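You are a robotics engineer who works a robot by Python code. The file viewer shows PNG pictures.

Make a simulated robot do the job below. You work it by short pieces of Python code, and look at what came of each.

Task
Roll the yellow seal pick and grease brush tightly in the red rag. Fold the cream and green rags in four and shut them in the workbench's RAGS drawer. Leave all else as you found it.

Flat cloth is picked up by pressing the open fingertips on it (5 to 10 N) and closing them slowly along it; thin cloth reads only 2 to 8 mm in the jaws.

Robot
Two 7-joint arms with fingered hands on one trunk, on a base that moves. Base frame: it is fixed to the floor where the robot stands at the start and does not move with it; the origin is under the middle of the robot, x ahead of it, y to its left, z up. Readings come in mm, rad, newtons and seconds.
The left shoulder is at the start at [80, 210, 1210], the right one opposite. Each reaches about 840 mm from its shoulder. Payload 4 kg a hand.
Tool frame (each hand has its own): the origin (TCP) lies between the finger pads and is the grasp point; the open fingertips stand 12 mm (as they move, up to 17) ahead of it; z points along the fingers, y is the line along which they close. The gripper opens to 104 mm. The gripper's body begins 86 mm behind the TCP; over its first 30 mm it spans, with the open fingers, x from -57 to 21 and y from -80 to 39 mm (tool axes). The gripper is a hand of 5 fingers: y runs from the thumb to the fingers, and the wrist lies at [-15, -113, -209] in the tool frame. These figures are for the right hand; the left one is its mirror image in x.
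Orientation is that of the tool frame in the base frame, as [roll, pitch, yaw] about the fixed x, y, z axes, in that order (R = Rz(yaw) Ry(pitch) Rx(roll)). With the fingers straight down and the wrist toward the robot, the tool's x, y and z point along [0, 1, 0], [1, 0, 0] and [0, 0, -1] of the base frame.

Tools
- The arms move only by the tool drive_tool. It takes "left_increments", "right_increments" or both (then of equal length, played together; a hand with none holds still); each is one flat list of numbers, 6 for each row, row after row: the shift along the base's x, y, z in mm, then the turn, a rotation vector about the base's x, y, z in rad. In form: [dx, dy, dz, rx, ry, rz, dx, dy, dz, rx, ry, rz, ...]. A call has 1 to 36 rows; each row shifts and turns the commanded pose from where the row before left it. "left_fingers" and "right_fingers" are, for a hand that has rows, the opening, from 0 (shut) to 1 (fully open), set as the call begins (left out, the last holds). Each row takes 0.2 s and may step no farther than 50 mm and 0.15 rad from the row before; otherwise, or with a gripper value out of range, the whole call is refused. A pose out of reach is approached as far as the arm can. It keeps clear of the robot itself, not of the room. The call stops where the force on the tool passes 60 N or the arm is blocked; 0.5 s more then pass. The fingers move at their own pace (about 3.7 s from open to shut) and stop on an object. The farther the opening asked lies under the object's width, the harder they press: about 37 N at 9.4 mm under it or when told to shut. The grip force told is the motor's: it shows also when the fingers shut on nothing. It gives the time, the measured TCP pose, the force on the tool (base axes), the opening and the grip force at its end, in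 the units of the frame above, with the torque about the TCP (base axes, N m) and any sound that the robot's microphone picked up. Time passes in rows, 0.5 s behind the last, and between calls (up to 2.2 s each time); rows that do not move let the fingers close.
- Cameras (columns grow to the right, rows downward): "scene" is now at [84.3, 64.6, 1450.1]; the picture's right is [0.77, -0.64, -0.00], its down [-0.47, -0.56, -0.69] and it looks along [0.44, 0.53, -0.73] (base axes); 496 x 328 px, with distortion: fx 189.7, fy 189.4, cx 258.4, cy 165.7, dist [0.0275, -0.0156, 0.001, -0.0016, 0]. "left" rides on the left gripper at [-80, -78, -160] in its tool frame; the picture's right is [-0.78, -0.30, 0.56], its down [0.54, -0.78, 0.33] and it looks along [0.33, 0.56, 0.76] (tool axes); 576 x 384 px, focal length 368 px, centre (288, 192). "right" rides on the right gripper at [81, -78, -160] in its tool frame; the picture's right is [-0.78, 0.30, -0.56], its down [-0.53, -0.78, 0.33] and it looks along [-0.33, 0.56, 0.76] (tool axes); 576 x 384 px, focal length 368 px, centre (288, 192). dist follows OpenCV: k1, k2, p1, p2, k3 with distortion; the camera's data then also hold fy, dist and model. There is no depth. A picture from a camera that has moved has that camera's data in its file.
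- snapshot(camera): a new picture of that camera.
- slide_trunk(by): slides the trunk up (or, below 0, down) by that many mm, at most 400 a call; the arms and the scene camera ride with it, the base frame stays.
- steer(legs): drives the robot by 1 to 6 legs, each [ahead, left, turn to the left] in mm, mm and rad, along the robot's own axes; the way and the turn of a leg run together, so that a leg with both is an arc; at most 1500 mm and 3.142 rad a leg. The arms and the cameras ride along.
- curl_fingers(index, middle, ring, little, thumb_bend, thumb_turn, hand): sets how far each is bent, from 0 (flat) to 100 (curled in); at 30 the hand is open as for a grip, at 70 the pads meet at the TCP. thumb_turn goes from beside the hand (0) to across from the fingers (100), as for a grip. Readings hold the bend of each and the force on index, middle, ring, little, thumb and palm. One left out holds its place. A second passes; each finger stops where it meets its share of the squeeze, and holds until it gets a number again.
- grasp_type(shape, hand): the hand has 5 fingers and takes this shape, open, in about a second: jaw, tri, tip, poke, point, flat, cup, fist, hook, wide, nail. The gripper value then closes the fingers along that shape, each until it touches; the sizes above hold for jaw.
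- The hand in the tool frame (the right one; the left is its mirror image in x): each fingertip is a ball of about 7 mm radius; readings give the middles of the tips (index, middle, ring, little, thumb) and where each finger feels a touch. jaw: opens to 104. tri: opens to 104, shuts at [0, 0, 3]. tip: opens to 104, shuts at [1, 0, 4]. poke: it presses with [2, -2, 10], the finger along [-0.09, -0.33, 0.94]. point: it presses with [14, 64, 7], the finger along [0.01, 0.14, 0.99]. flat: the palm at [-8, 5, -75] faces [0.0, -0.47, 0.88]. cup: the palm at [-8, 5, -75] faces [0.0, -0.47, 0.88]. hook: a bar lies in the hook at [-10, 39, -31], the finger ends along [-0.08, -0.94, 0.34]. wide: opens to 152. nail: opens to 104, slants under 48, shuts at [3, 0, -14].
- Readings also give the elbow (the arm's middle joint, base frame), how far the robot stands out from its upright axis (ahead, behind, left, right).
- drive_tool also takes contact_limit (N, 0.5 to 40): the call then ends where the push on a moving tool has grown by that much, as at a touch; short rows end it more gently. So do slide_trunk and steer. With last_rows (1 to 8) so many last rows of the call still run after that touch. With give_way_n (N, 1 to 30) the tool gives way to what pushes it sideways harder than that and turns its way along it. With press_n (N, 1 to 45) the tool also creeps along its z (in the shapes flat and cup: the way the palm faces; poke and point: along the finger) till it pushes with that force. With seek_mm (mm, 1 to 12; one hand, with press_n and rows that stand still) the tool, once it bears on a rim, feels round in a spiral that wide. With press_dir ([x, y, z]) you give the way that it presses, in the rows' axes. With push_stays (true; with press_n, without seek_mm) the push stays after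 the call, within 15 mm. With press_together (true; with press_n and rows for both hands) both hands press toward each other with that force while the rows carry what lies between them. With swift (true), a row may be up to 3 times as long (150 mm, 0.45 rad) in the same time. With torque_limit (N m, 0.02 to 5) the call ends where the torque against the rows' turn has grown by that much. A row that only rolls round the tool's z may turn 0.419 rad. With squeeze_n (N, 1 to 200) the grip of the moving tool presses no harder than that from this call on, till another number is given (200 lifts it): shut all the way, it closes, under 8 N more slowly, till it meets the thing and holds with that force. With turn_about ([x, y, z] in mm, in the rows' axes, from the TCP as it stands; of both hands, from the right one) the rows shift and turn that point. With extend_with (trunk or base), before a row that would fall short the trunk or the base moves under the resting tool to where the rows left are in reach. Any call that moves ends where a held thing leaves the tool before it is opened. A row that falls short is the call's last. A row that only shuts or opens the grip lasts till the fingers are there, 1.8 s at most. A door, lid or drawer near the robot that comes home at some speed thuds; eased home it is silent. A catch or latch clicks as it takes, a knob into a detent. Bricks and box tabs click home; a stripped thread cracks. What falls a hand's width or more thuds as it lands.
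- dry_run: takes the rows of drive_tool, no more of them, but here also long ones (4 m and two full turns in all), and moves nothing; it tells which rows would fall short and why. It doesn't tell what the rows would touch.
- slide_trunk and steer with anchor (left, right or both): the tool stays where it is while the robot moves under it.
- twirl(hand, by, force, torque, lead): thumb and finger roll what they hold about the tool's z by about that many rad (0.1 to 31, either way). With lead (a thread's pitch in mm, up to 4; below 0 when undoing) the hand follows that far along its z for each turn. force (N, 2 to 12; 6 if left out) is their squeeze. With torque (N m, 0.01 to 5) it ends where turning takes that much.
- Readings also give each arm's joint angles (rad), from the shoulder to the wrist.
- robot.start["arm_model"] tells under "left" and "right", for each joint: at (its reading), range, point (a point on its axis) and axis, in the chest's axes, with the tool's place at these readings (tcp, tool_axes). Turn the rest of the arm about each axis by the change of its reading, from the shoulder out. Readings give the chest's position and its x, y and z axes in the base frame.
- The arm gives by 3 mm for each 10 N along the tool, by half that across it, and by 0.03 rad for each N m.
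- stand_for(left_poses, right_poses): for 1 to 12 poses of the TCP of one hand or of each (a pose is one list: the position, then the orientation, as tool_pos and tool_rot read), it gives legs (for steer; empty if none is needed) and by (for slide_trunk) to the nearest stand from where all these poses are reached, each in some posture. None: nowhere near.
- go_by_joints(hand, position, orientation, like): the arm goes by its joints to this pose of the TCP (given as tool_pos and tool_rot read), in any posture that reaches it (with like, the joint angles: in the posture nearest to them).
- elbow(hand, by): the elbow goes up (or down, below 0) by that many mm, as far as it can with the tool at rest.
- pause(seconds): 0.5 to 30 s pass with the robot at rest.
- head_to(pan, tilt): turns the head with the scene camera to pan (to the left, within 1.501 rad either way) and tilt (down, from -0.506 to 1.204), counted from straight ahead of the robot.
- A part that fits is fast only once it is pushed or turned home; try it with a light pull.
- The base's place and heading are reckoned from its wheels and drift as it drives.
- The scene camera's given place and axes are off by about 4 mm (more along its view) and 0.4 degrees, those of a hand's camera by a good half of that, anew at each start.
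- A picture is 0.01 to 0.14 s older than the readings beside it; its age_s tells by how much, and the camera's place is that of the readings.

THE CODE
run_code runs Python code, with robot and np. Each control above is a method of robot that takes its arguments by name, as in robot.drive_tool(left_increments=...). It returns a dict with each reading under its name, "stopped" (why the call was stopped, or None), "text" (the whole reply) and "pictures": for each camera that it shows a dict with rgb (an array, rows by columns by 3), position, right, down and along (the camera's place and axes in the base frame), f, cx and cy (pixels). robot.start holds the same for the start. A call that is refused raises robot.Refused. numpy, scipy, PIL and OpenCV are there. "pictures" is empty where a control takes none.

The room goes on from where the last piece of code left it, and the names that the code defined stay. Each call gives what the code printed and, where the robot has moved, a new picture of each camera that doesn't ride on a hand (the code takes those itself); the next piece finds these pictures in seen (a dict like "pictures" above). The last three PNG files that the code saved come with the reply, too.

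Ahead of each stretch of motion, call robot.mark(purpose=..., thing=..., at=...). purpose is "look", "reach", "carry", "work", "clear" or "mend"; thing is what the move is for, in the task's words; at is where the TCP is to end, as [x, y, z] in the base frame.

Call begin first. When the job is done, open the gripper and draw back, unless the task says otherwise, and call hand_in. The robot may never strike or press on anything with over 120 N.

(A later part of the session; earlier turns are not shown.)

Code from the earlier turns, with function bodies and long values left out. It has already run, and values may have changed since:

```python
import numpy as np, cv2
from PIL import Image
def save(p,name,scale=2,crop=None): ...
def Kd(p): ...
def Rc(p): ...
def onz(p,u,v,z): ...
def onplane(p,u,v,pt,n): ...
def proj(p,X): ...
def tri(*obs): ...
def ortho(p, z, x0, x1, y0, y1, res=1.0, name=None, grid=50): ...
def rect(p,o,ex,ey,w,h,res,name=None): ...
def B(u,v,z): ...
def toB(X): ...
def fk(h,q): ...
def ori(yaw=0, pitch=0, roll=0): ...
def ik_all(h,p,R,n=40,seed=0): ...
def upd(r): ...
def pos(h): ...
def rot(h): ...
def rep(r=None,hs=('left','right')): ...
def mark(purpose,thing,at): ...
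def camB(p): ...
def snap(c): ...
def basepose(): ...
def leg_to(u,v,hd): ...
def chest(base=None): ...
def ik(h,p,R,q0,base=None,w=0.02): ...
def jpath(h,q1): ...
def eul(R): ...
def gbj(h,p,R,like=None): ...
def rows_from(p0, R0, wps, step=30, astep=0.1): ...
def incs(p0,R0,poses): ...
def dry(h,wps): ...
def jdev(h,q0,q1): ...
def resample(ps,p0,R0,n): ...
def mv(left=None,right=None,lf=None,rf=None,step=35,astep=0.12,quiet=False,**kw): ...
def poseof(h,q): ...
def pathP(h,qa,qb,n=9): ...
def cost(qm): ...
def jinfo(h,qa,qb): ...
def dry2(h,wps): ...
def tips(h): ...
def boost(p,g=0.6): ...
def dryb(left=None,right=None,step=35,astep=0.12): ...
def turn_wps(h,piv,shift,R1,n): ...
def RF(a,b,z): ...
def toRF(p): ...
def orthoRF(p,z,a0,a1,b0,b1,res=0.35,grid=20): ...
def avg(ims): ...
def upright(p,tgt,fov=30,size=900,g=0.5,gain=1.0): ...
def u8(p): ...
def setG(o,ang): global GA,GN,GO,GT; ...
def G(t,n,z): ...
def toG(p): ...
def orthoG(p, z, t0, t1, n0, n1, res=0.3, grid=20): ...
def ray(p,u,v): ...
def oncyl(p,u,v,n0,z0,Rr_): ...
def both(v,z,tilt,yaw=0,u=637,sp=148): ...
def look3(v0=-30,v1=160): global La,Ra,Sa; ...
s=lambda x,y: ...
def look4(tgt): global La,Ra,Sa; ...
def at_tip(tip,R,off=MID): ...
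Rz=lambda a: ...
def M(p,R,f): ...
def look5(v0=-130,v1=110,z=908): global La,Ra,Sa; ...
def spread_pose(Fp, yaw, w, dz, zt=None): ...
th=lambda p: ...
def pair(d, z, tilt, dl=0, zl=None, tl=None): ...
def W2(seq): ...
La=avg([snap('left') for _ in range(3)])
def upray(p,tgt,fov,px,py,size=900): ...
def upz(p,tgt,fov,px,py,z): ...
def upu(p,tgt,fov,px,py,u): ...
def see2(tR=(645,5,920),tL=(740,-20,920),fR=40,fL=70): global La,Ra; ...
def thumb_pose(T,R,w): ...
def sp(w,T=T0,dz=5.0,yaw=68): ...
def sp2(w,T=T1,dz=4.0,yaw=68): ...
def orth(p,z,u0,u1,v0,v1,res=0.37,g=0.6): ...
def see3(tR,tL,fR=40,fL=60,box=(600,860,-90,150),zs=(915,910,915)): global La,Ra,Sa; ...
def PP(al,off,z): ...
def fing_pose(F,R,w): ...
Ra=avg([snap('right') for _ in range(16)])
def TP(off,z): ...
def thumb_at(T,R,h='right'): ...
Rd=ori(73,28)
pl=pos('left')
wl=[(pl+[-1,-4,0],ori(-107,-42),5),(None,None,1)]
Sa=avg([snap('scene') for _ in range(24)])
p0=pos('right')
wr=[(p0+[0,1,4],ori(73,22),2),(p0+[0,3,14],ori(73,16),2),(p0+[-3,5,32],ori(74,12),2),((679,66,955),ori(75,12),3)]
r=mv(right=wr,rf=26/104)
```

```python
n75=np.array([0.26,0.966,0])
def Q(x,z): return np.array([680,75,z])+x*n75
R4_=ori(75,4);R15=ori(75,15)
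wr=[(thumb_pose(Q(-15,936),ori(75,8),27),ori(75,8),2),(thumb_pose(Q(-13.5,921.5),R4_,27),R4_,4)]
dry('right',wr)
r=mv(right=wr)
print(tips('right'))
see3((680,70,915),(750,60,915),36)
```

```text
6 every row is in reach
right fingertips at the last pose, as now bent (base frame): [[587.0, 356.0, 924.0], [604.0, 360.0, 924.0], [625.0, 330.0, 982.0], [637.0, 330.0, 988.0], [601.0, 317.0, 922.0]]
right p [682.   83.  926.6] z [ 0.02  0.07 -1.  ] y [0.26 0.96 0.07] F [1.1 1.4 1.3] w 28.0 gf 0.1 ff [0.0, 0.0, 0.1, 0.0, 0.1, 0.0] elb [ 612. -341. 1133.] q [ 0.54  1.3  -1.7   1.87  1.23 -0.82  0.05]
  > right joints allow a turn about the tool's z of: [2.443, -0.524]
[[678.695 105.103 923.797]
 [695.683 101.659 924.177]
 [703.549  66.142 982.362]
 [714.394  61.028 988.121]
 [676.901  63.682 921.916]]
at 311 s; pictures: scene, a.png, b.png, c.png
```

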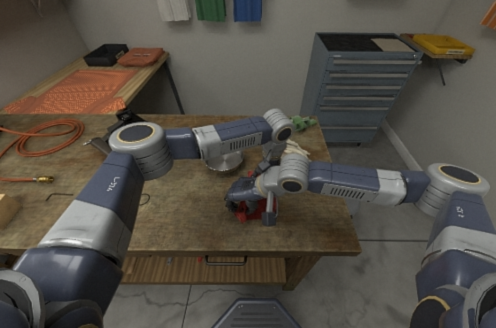

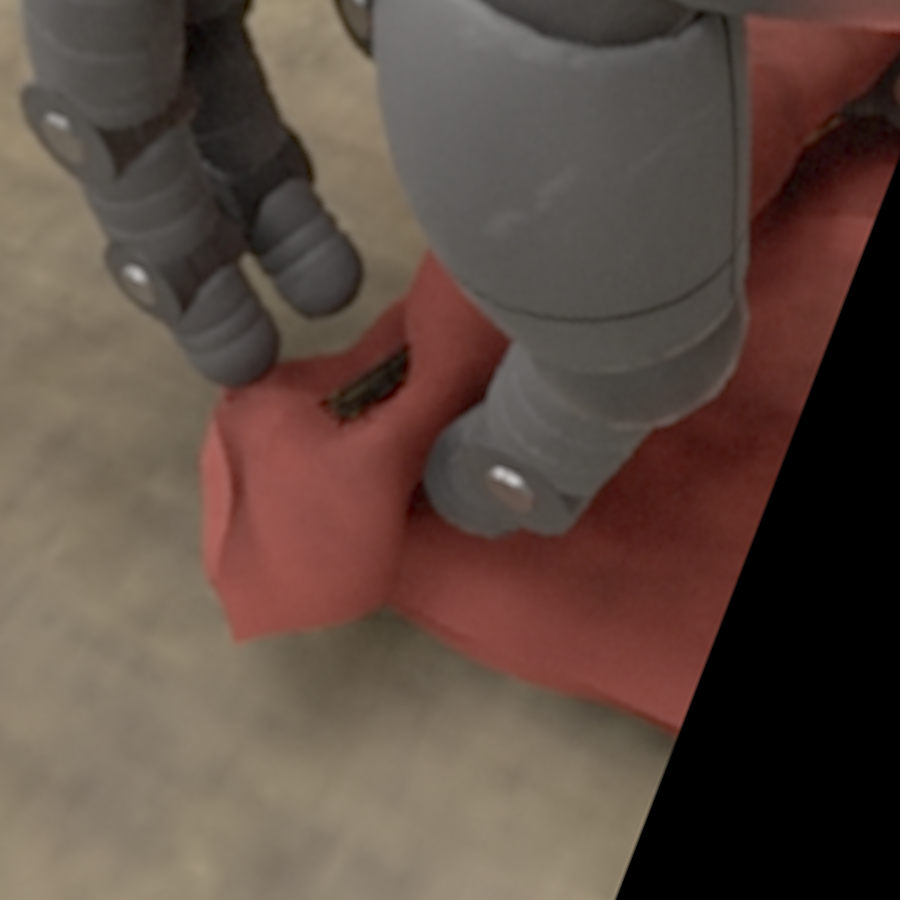

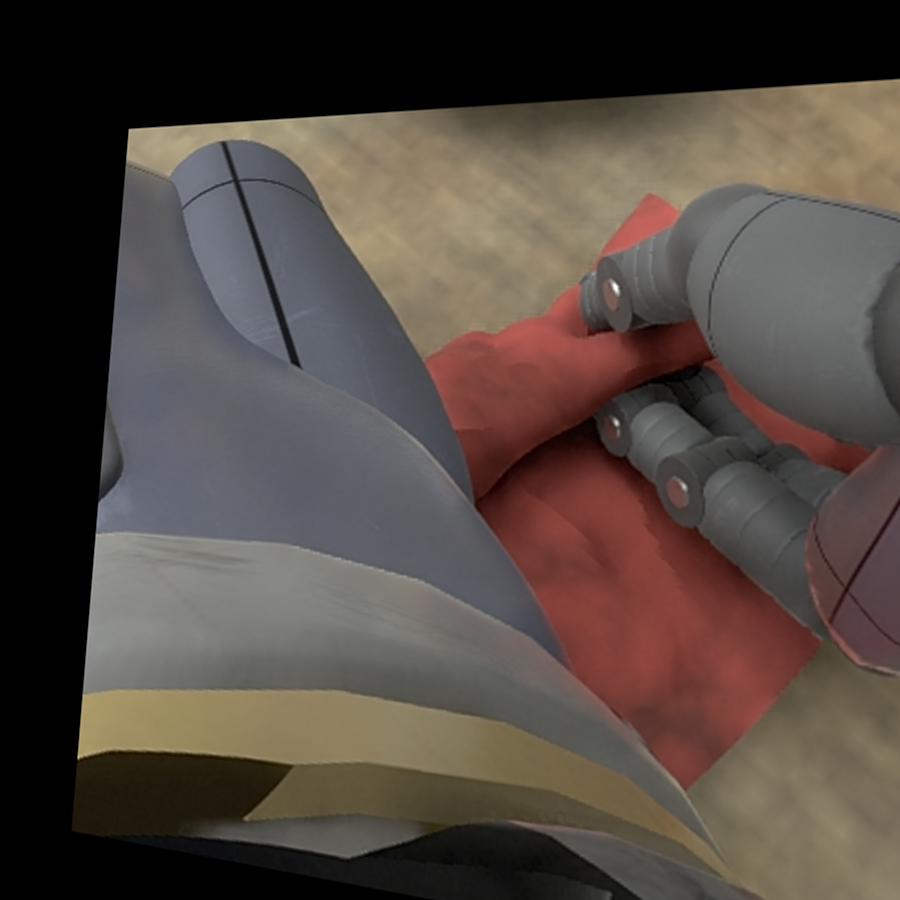

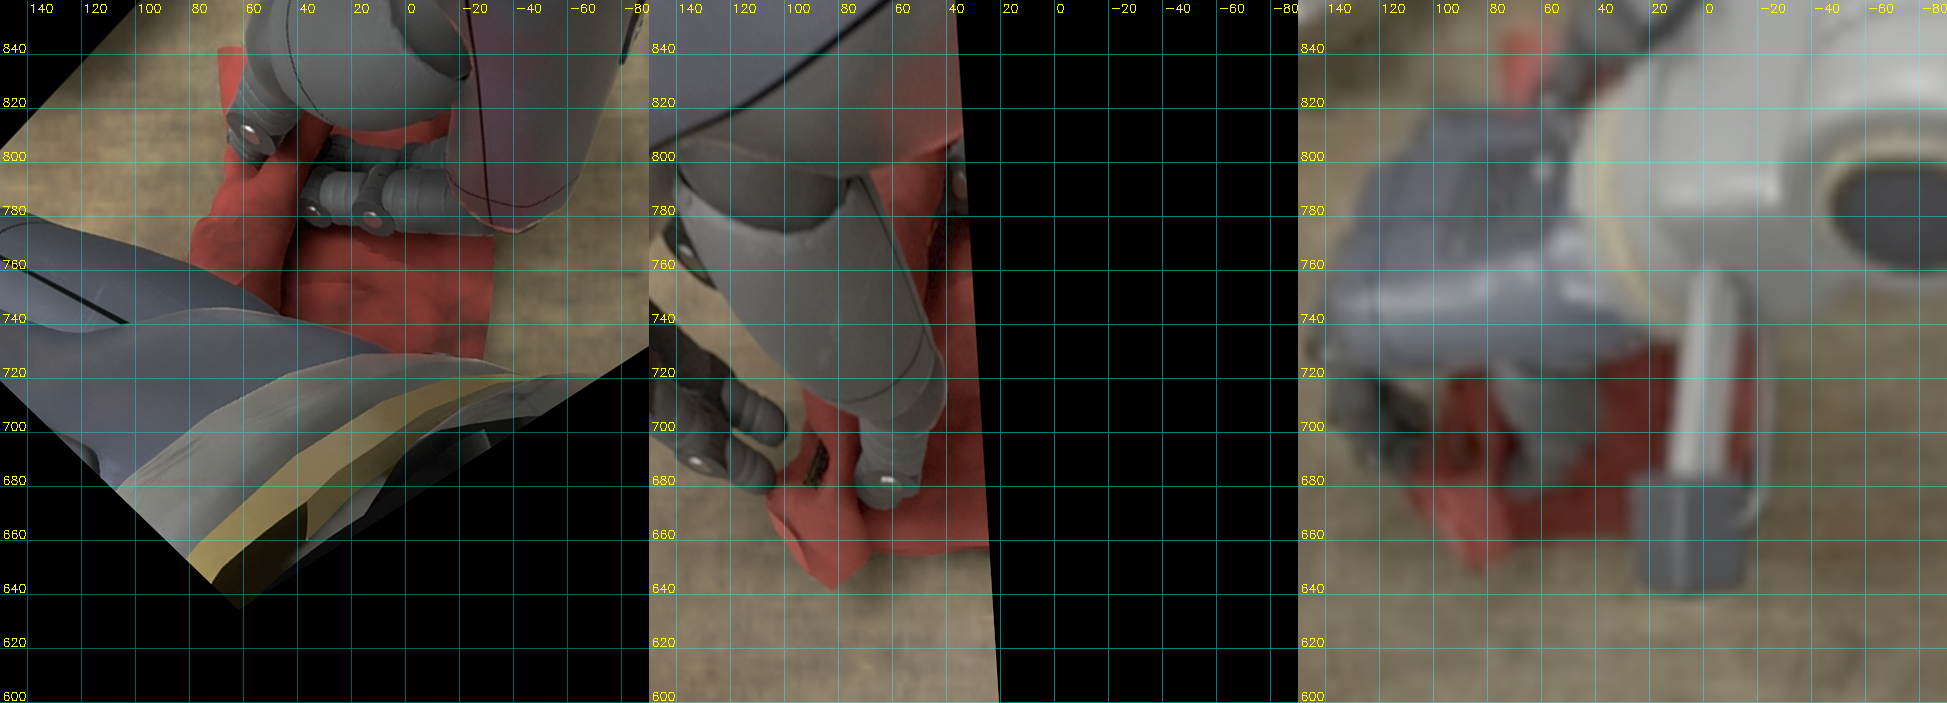

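```python
T=tips('right')[4].copy()
wr=[(thumb_pose(T+[0,0,0.3*(27-w)/23],ori(75,4+(27-w)/23*12),w),ori(75,4+(27-w)/23*12),1) for w in (22,16.5,11,6,4)]+[(None,None,2)]
dry('right',wr)
mark('work','red rag',wr[-2][0])
r=mv(right=wr,rf=0,squeeze_n=7)
for ln in r['text'].split('\n'):
    if ln.startswith(('right_bend','right_fingertips','right_touch')): print(ln)
print(tips('right'))
see3((680,68,915),(750,60,915),36)
```

```text
7 every row is in reach
right fingertips at the last pose, as now bent (base frame): [[588.0, 345.0, 929.0], [606.0, 349.0, 930.0], [628.0, 308.0, 980.0], [640.0, 307.0, 985.0], [603.0, 307.0, 919.0]]
right p [679.3  72.4 928.3] z [ 0.07  0.26 -0.96] y [0.25 0.93 0.27] F [1.7 3.2 1.2] w 2.0 gf 6.8 ff [0.0, 0.7, 0.0, 0.0, 0.0, 0.0] elb [ 563. -381. 1100.] q [ 0.75  1.18 -1.77  1.94  1.24 -0.62 -0.14]
  > right joints allow a turn about the tool's z of: [1.745, -0.698]
right_bend: [66.0, 69.0, 97.0, 97.0, 67.0, 100.0]
right_fingertips: [[8.4, 8.9, 5.3], [-8.0, 6.9, 4.9], [-25.2, -6.8, -57.3], [-35.6, -7.6, -64.4], [0.2, -14.5, 4.0]]
right_touch: [-, [-8.7, 1.0, 5.8], -, -, -]
[[673.777  84.198 925.642]
 [689.09   77.985 925.478]
 [697.872  44.34  981.543]
 [707.214  39.023 988.152]
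 [675.774  59.994 920.48 ]]
at 313 s; pictures: scene, a.png, b.png, c.png
```

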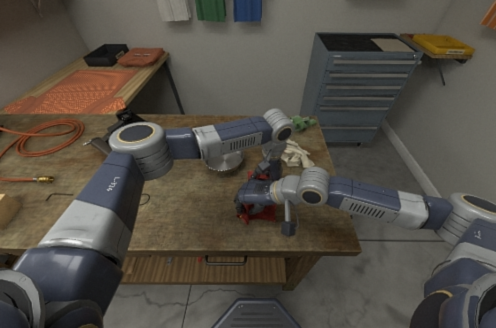

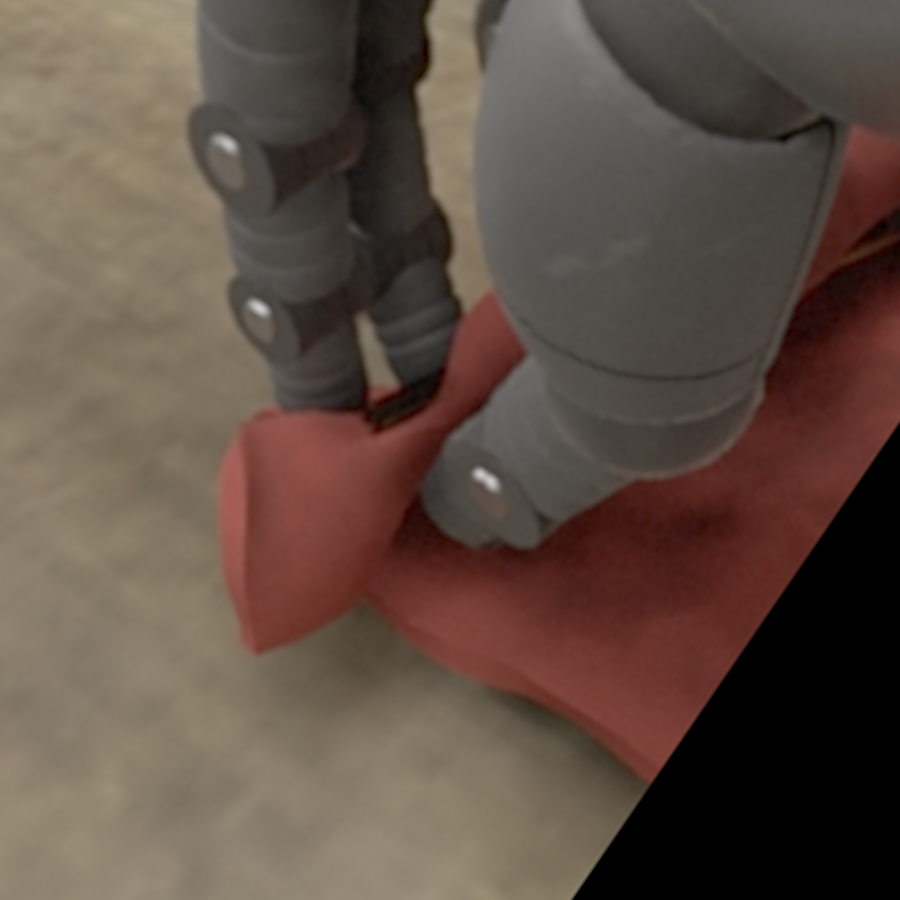

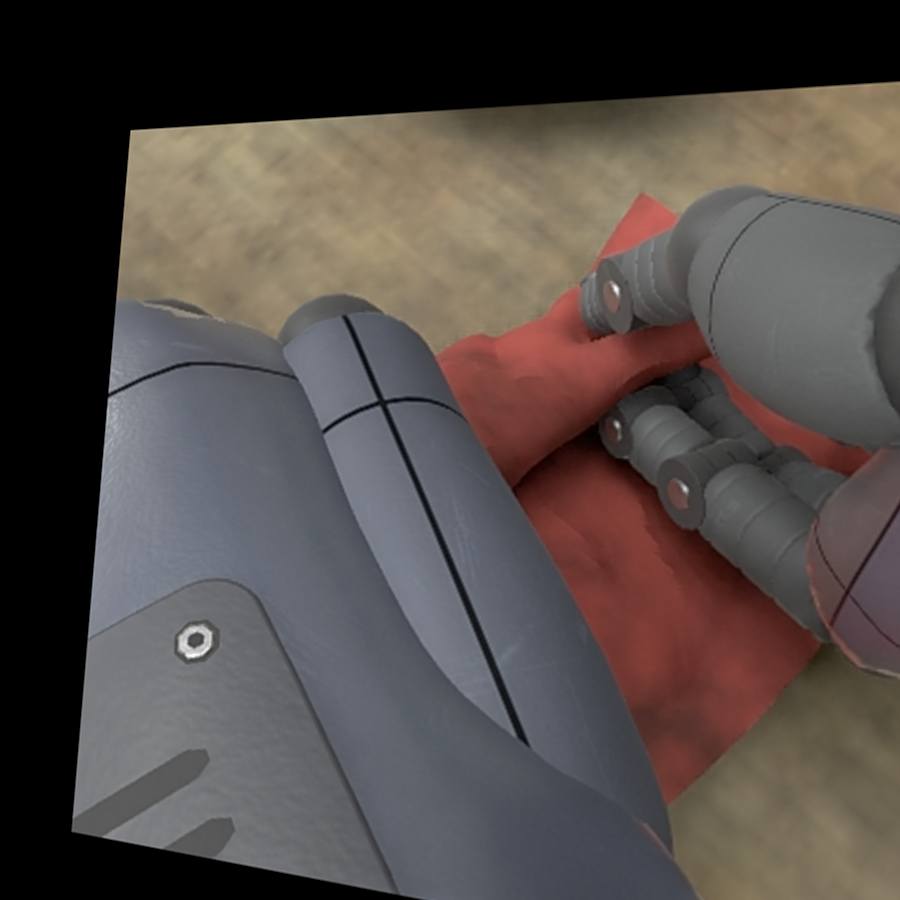

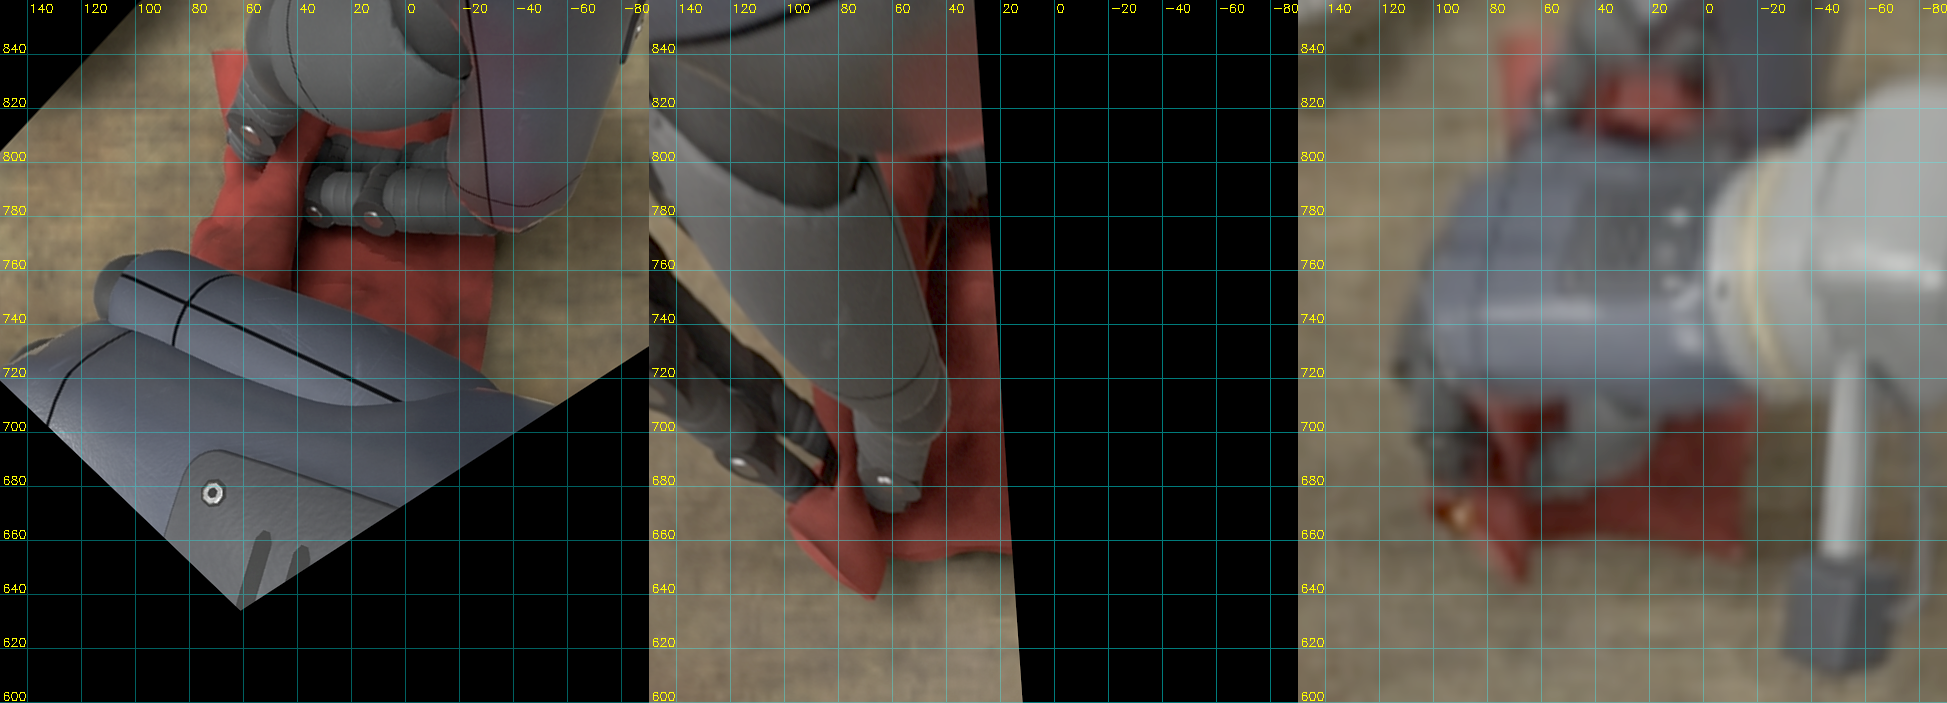

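```python
R30=ori(75,26);R40=ori(75,38)
wr=[(thumb_at((675,57.5,916.5),R30),R30,3),(thumb_at((672,46,915),R40),R40,5),(None,None,1)]
dry('right',wr)
r=mv(right=wr)
for ln in r['text'].split('\n'):
    if ln.startswith(('right_bend','right_fingertips','right_touch')): print(ln)
print(tips('right'))
see3((680,62,912),(750,55,915),36)
```

```text
9 every row is in reach
right fingertips at the last pose, as now bent (base frame): [[591.0, 317.0, 928.0], [610.0, 318.0, 927.0], [633.0, 269.0, 970.0], [644.0, 266.0, 974.0], [604.0, 299.0, 914.0]]
right p [671.3  55.6 926.6] z [ 0.15  0.6  -0.79] y [0.2  0.76 0.62] F [-5.4  4.4 -1.8] w 2.0 gf 7.3 ff [0.0, 0.3, 0.1, 0.0, 0.0, 0.1] elb [ 440. -393. 1015.] q [ 1.19  0.84 -1.92  1.9   1.85 -0.52 -1.14]
  > right joints allow a turn about the tool's z of: [0.175, -1.571]
right_bend: [67.0, 67.0, 100.0, 100.0, 66.0, 100.0]
right_fingertips: [[9.0, 7.8, 5.5], [-8.4, 9.4, 6.5], [-24.5, -5.7, -65.6], [-36.9, -6.2, -70.3], [-1.1, -14.9, 2.7]]
right_touch: [-, [-8.8, 2.4, 6.7], -, -, -]
[[665.002  67.143 927.127]
 [682.31   64.549 927.278]
 [683.723   5.828 974.559]
 [694.893  -0.507 977.907]
 [669.78   45.659 915.262]]
at 316 s; pictures: scene, a.png, b.png, c.png
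```

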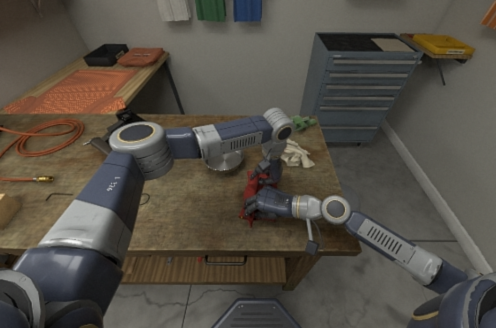

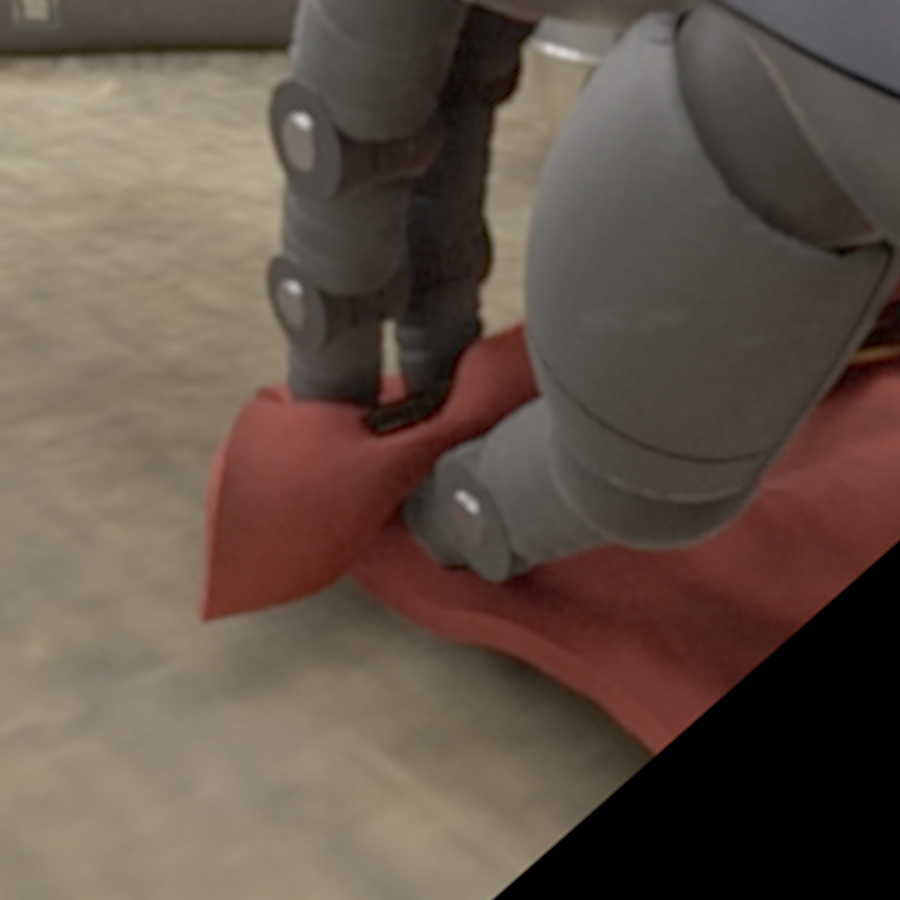

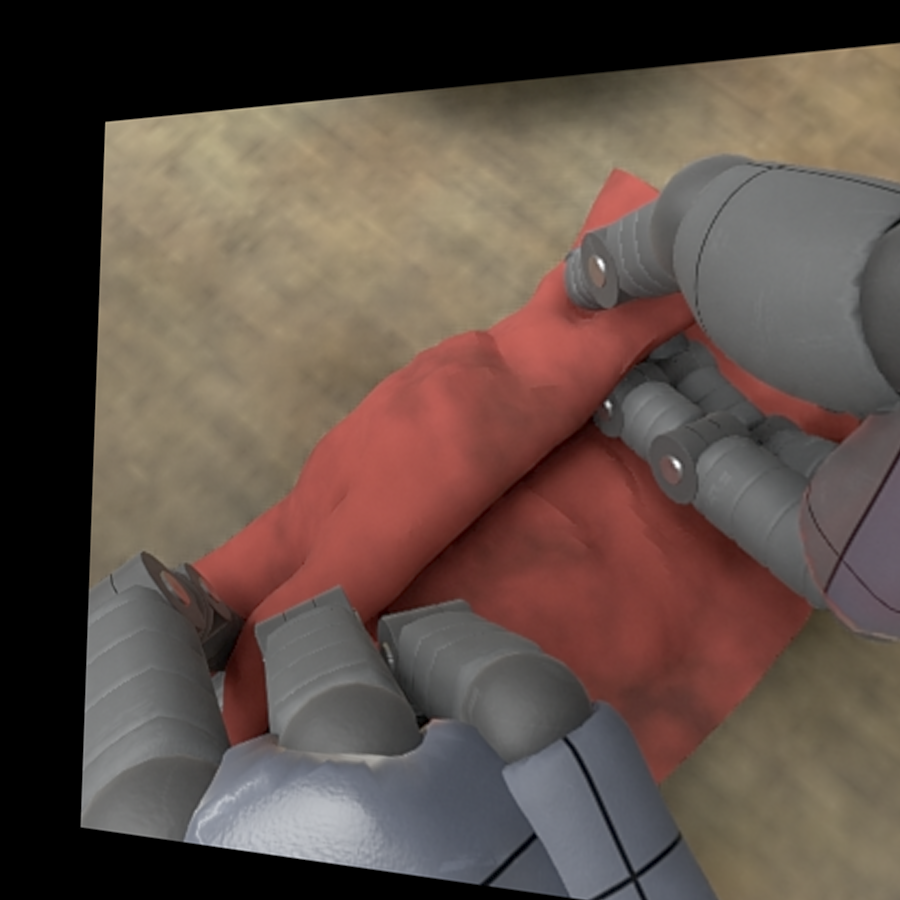

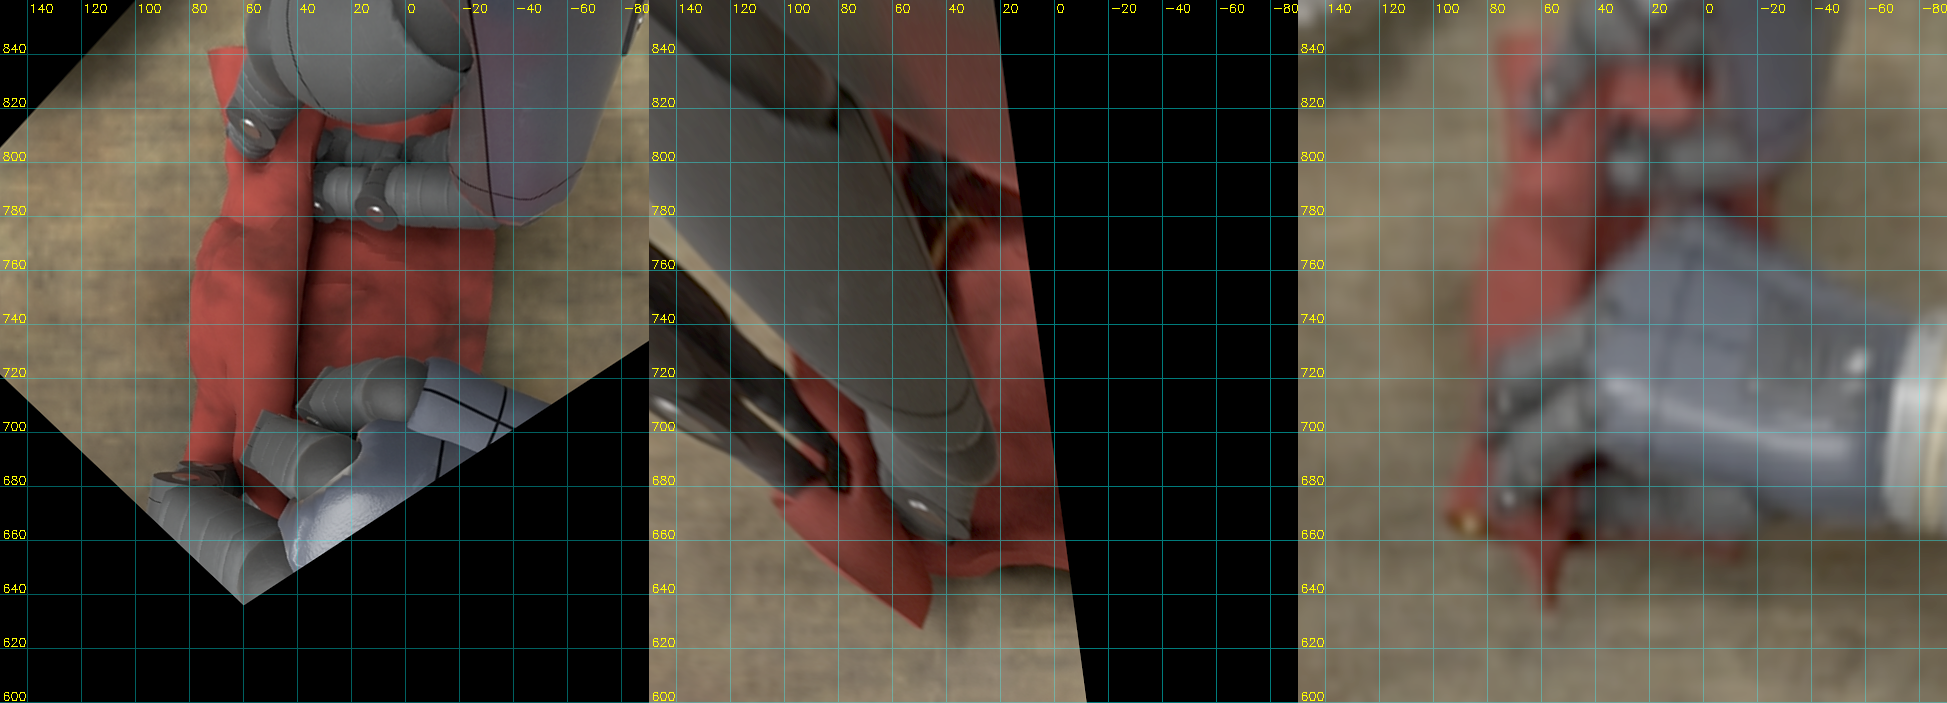

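```python
pr=pos('right');pl=pos('left')
wr=[(pr+[8,0,1.5],ori(78,38),3),(pr+[17,-1.5,-0.3],ori(80,39),3),(None,None,1)]
wl=[(pl+[8,1,2],ori(-104,-44),3),(pl+[16,0,0],ori(-101,-45),3),(None,None,1)]
dryb(left=wl,right=wr)
mark('work','red rag',wr[1][0])
r=mv(left=wl,right=wr)
for ln in r['text'].split('\n'):
    if ln.startswith(('right_bend','right_fingertips','right_touch')): print(ln)
print(tips('right'))
see3((690,62,912),(760,55,915),36)
```

```text
7 ['every row is in reach']
left p [814.1  41.6 923.9] z [ 0.14  0.69 -0.71] y [-0.13 -0.69 -0.71] F [ 7.7 -0.2  0.2] w 0.0 gf 9.3 ff [0.0, 0.0, 0.1, 0.0, 0.0, 0.1] elb [ 674.  238. 1186.] q [-0.09  1.48 -1.64  0.93  1.44 -1.56 -0.74]
right p [688.6  53.5 925.7] z [ 0.11  0.62 -0.78] y [0.13 0.77 0.63] F [-7.3  1.   0.8] w 2.0 gf 7.4 ff [0.0, 0.3, 0.0, 0.0, 0.0, 0.0] elb [ 455. -382. 1008.] q [ 1.11  0.82 -1.79  1.78  1.97 -0.67 -1.27]
  > left joints allow a turn about the tool's z of: [0.698, -1.396]
  > right joints allow a turn about the tool's z of: [0.349, -1.396]
right_bend: [67.0, 68.0, 100.0, 100.0, 66.0, 100.0]
right_fingertips: [[9.0, 7.8, 5.5], [-8.9, 8.7, 6.4], [-24.5, -5.7, -65.6], [-36.9, -6.2, -70.3], [0.0, -14.7, 4.6]]
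right_touch: [-, [-9.3, 1.6, 5.4], -, -, -]
[[681.349  64.396 926.305]
 [699.2    62.56  926.168]
 [704.86    4.358 973.234]
 [716.5    -1.064 976.583]
 [687.098  45.023 912.9  ]]
at 321 s; pictures: scene, a.png, b.png, c.png
```

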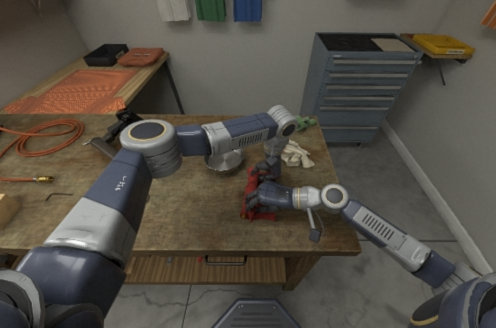

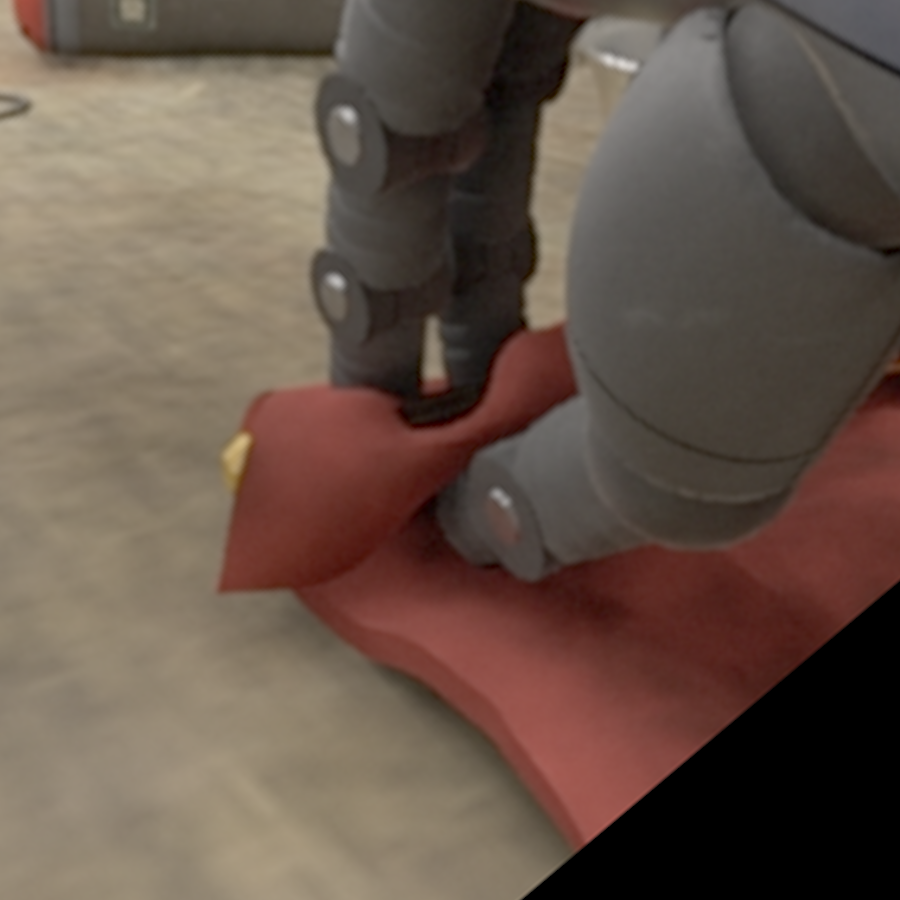

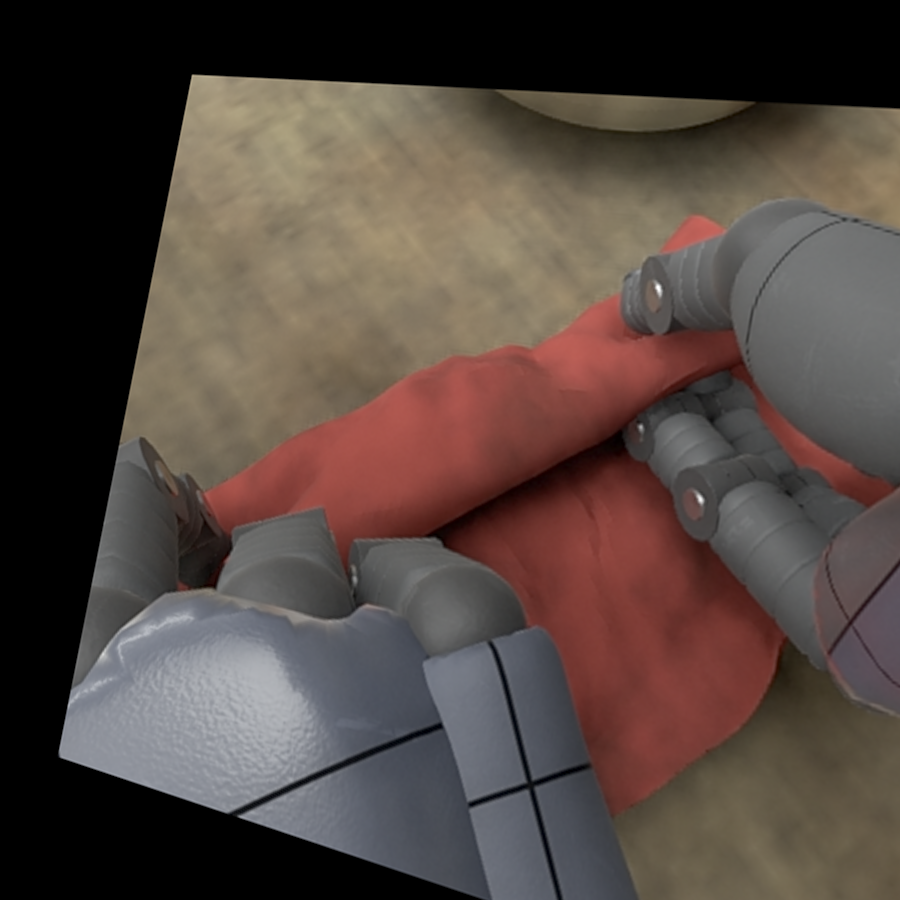

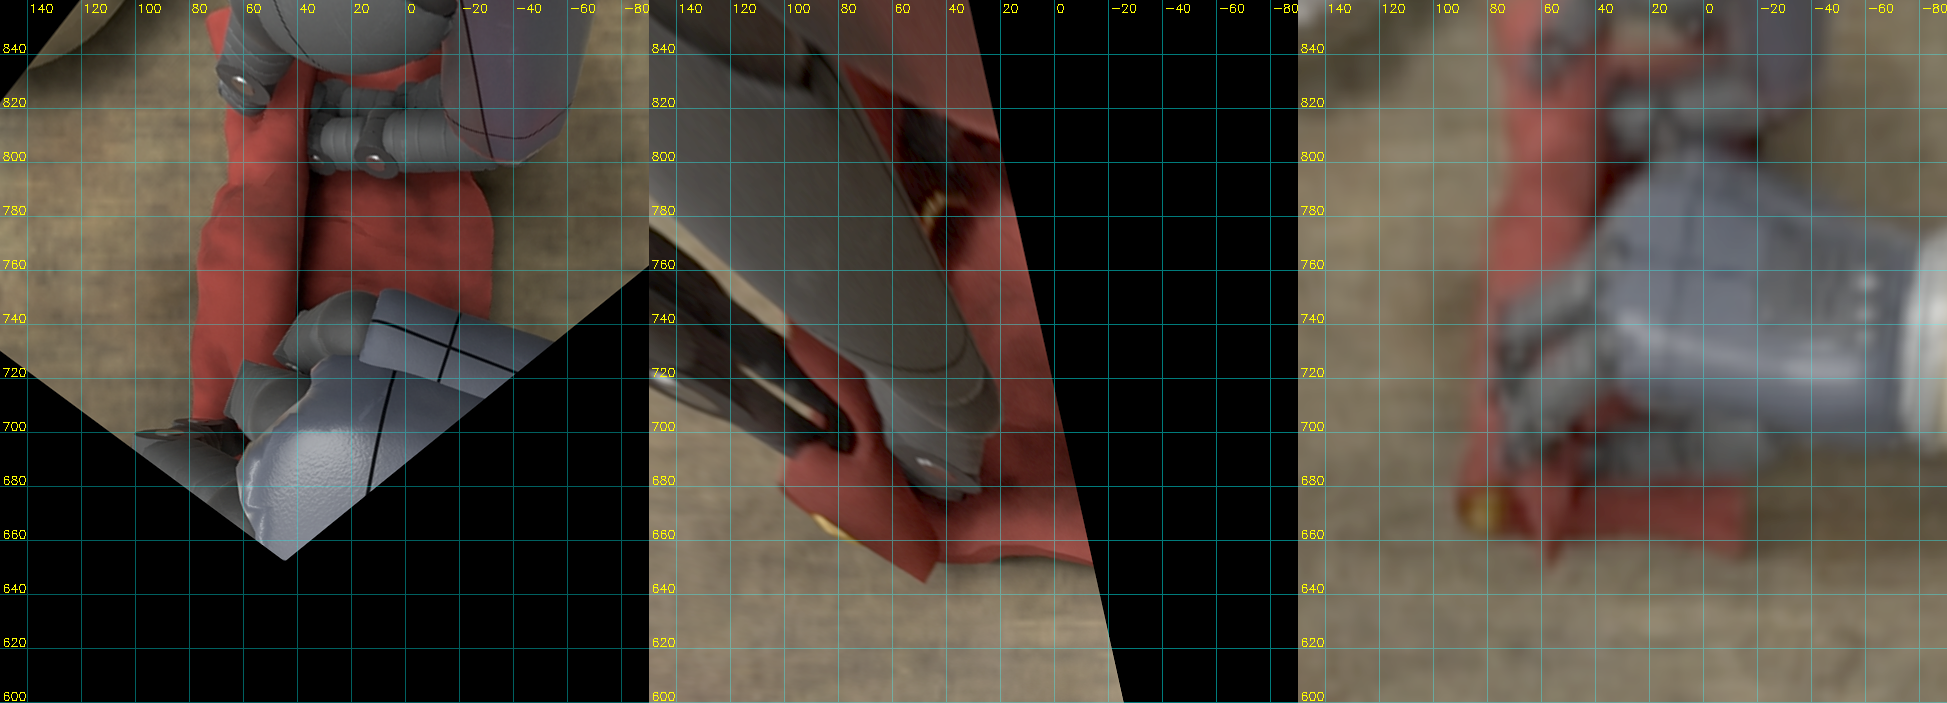

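```python
def fp(F,w,dz,yaw=82):
    t=np.degrees(np.arcsin(dz/(w+16))); R=ori(yaw,t); return fing_pose(F,R,w),R
wr=[(*fp((690,63,927.5),10,13),1),(*fp((690,62,926.5),15.5,12),1),(*fp((689.5,60,925),21,11),1),(*fp((689,58,923.5),26,9.5),1),(*fp((688,53,919.5),26,5.5),3),(None,None,1)]
pl=pos('left')
wl=[(pl+[0,0,-0.5],ori(-96,-45),5),(None,None,3)]
for w in wr[:-1]: print(w[0])
dryb(left=wl,right=wr)
```

```text
[688.155  49.871 924.464]
[687.761  46.07  924.198]
[686.876  41.331 923.319]
[686.027  36.847 922.646]
[685.03   31.865 920.716]
8 ['every row is in reach']
at 323 s; pictures: scene
```

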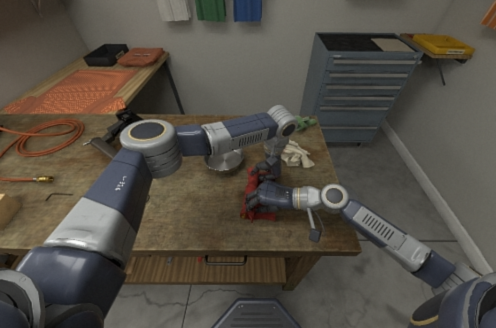

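```python
def fp2(F,w,t,yaw=81):
    R=ori(yaw,t); return fing_pose(F,R,w),R
wr=[(*fp2((690,63,928.5),10,32),1),(*fp2((690,62,928),15.5,24.5),1),(*fp2((689.5,60,926),21,17.5),1),(*fp2((689,58,924),26,12),1),(*fp2((688,53,919.5),26,6.5),3),(None,None,1)]
mark('work','red rag',wr[-2][0])
r=mv(left=wl,right=wr,rf=26/104)
for ln in r['text'].split('\n'):
    if ln.startswith(('right_bend','right_fingertips','right_touch')): print(ln)
print(tips('right'))
see3((690,58,912),(760,55,915),36)
```

```text
left p [811.5  41.  923.2] z [ 0.07  0.7  -0.71] y [-0.08 -0.7  -0.71] F [-0.5 -0.4 -2.9] w 0.0 gf 10.1 ff [0.0, 0.1, 0.0, 0.0, 0.0, 0.1] elb [ 673.  234. 1185.] q [-0.1   1.48 -1.63  0.89  1.45 -1.57 -0.67]
right p [687.7  31.1 922.6] z [ 0.03  0.11 -0.99] y [0.15 0.98 0.11] F [0.3 1.5 2.9] w 26.0 gf 0.0 ff [0.0, 0.1, 0.0, 0.1, 0.1, 0.0] elb [ 586. -386. 1176.] q [ 0.72  1.44 -1.83  1.87  1.6  -0.63 -0.36]
  > left joints allow a turn about the tool's z of: [0.524, -0.698]
  > right joints allow a turn about the tool's z of: [0.0, -0.698]
right_bend: [60.0, 59.0, 95.0, 96.0, 59.0, 100.0]
right_fingertips: [[9.4, 20.5, 3.9], [-9.0, 21.5, 5.6], [-25.5, -7.4, -54.9], [-36.1, -7.8, -61.7], [0.1, -22.7, 2.8]]
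[[681.616  53.129 920.923]
 [699.989  51.434 919.51 ]
 [710.269  13.922 976.562]
 [720.501  11.143 983.37 ]
 [684.141   9.147 917.289]]
at 325 s; pictures: scene, a.png, b.png, c.png
```

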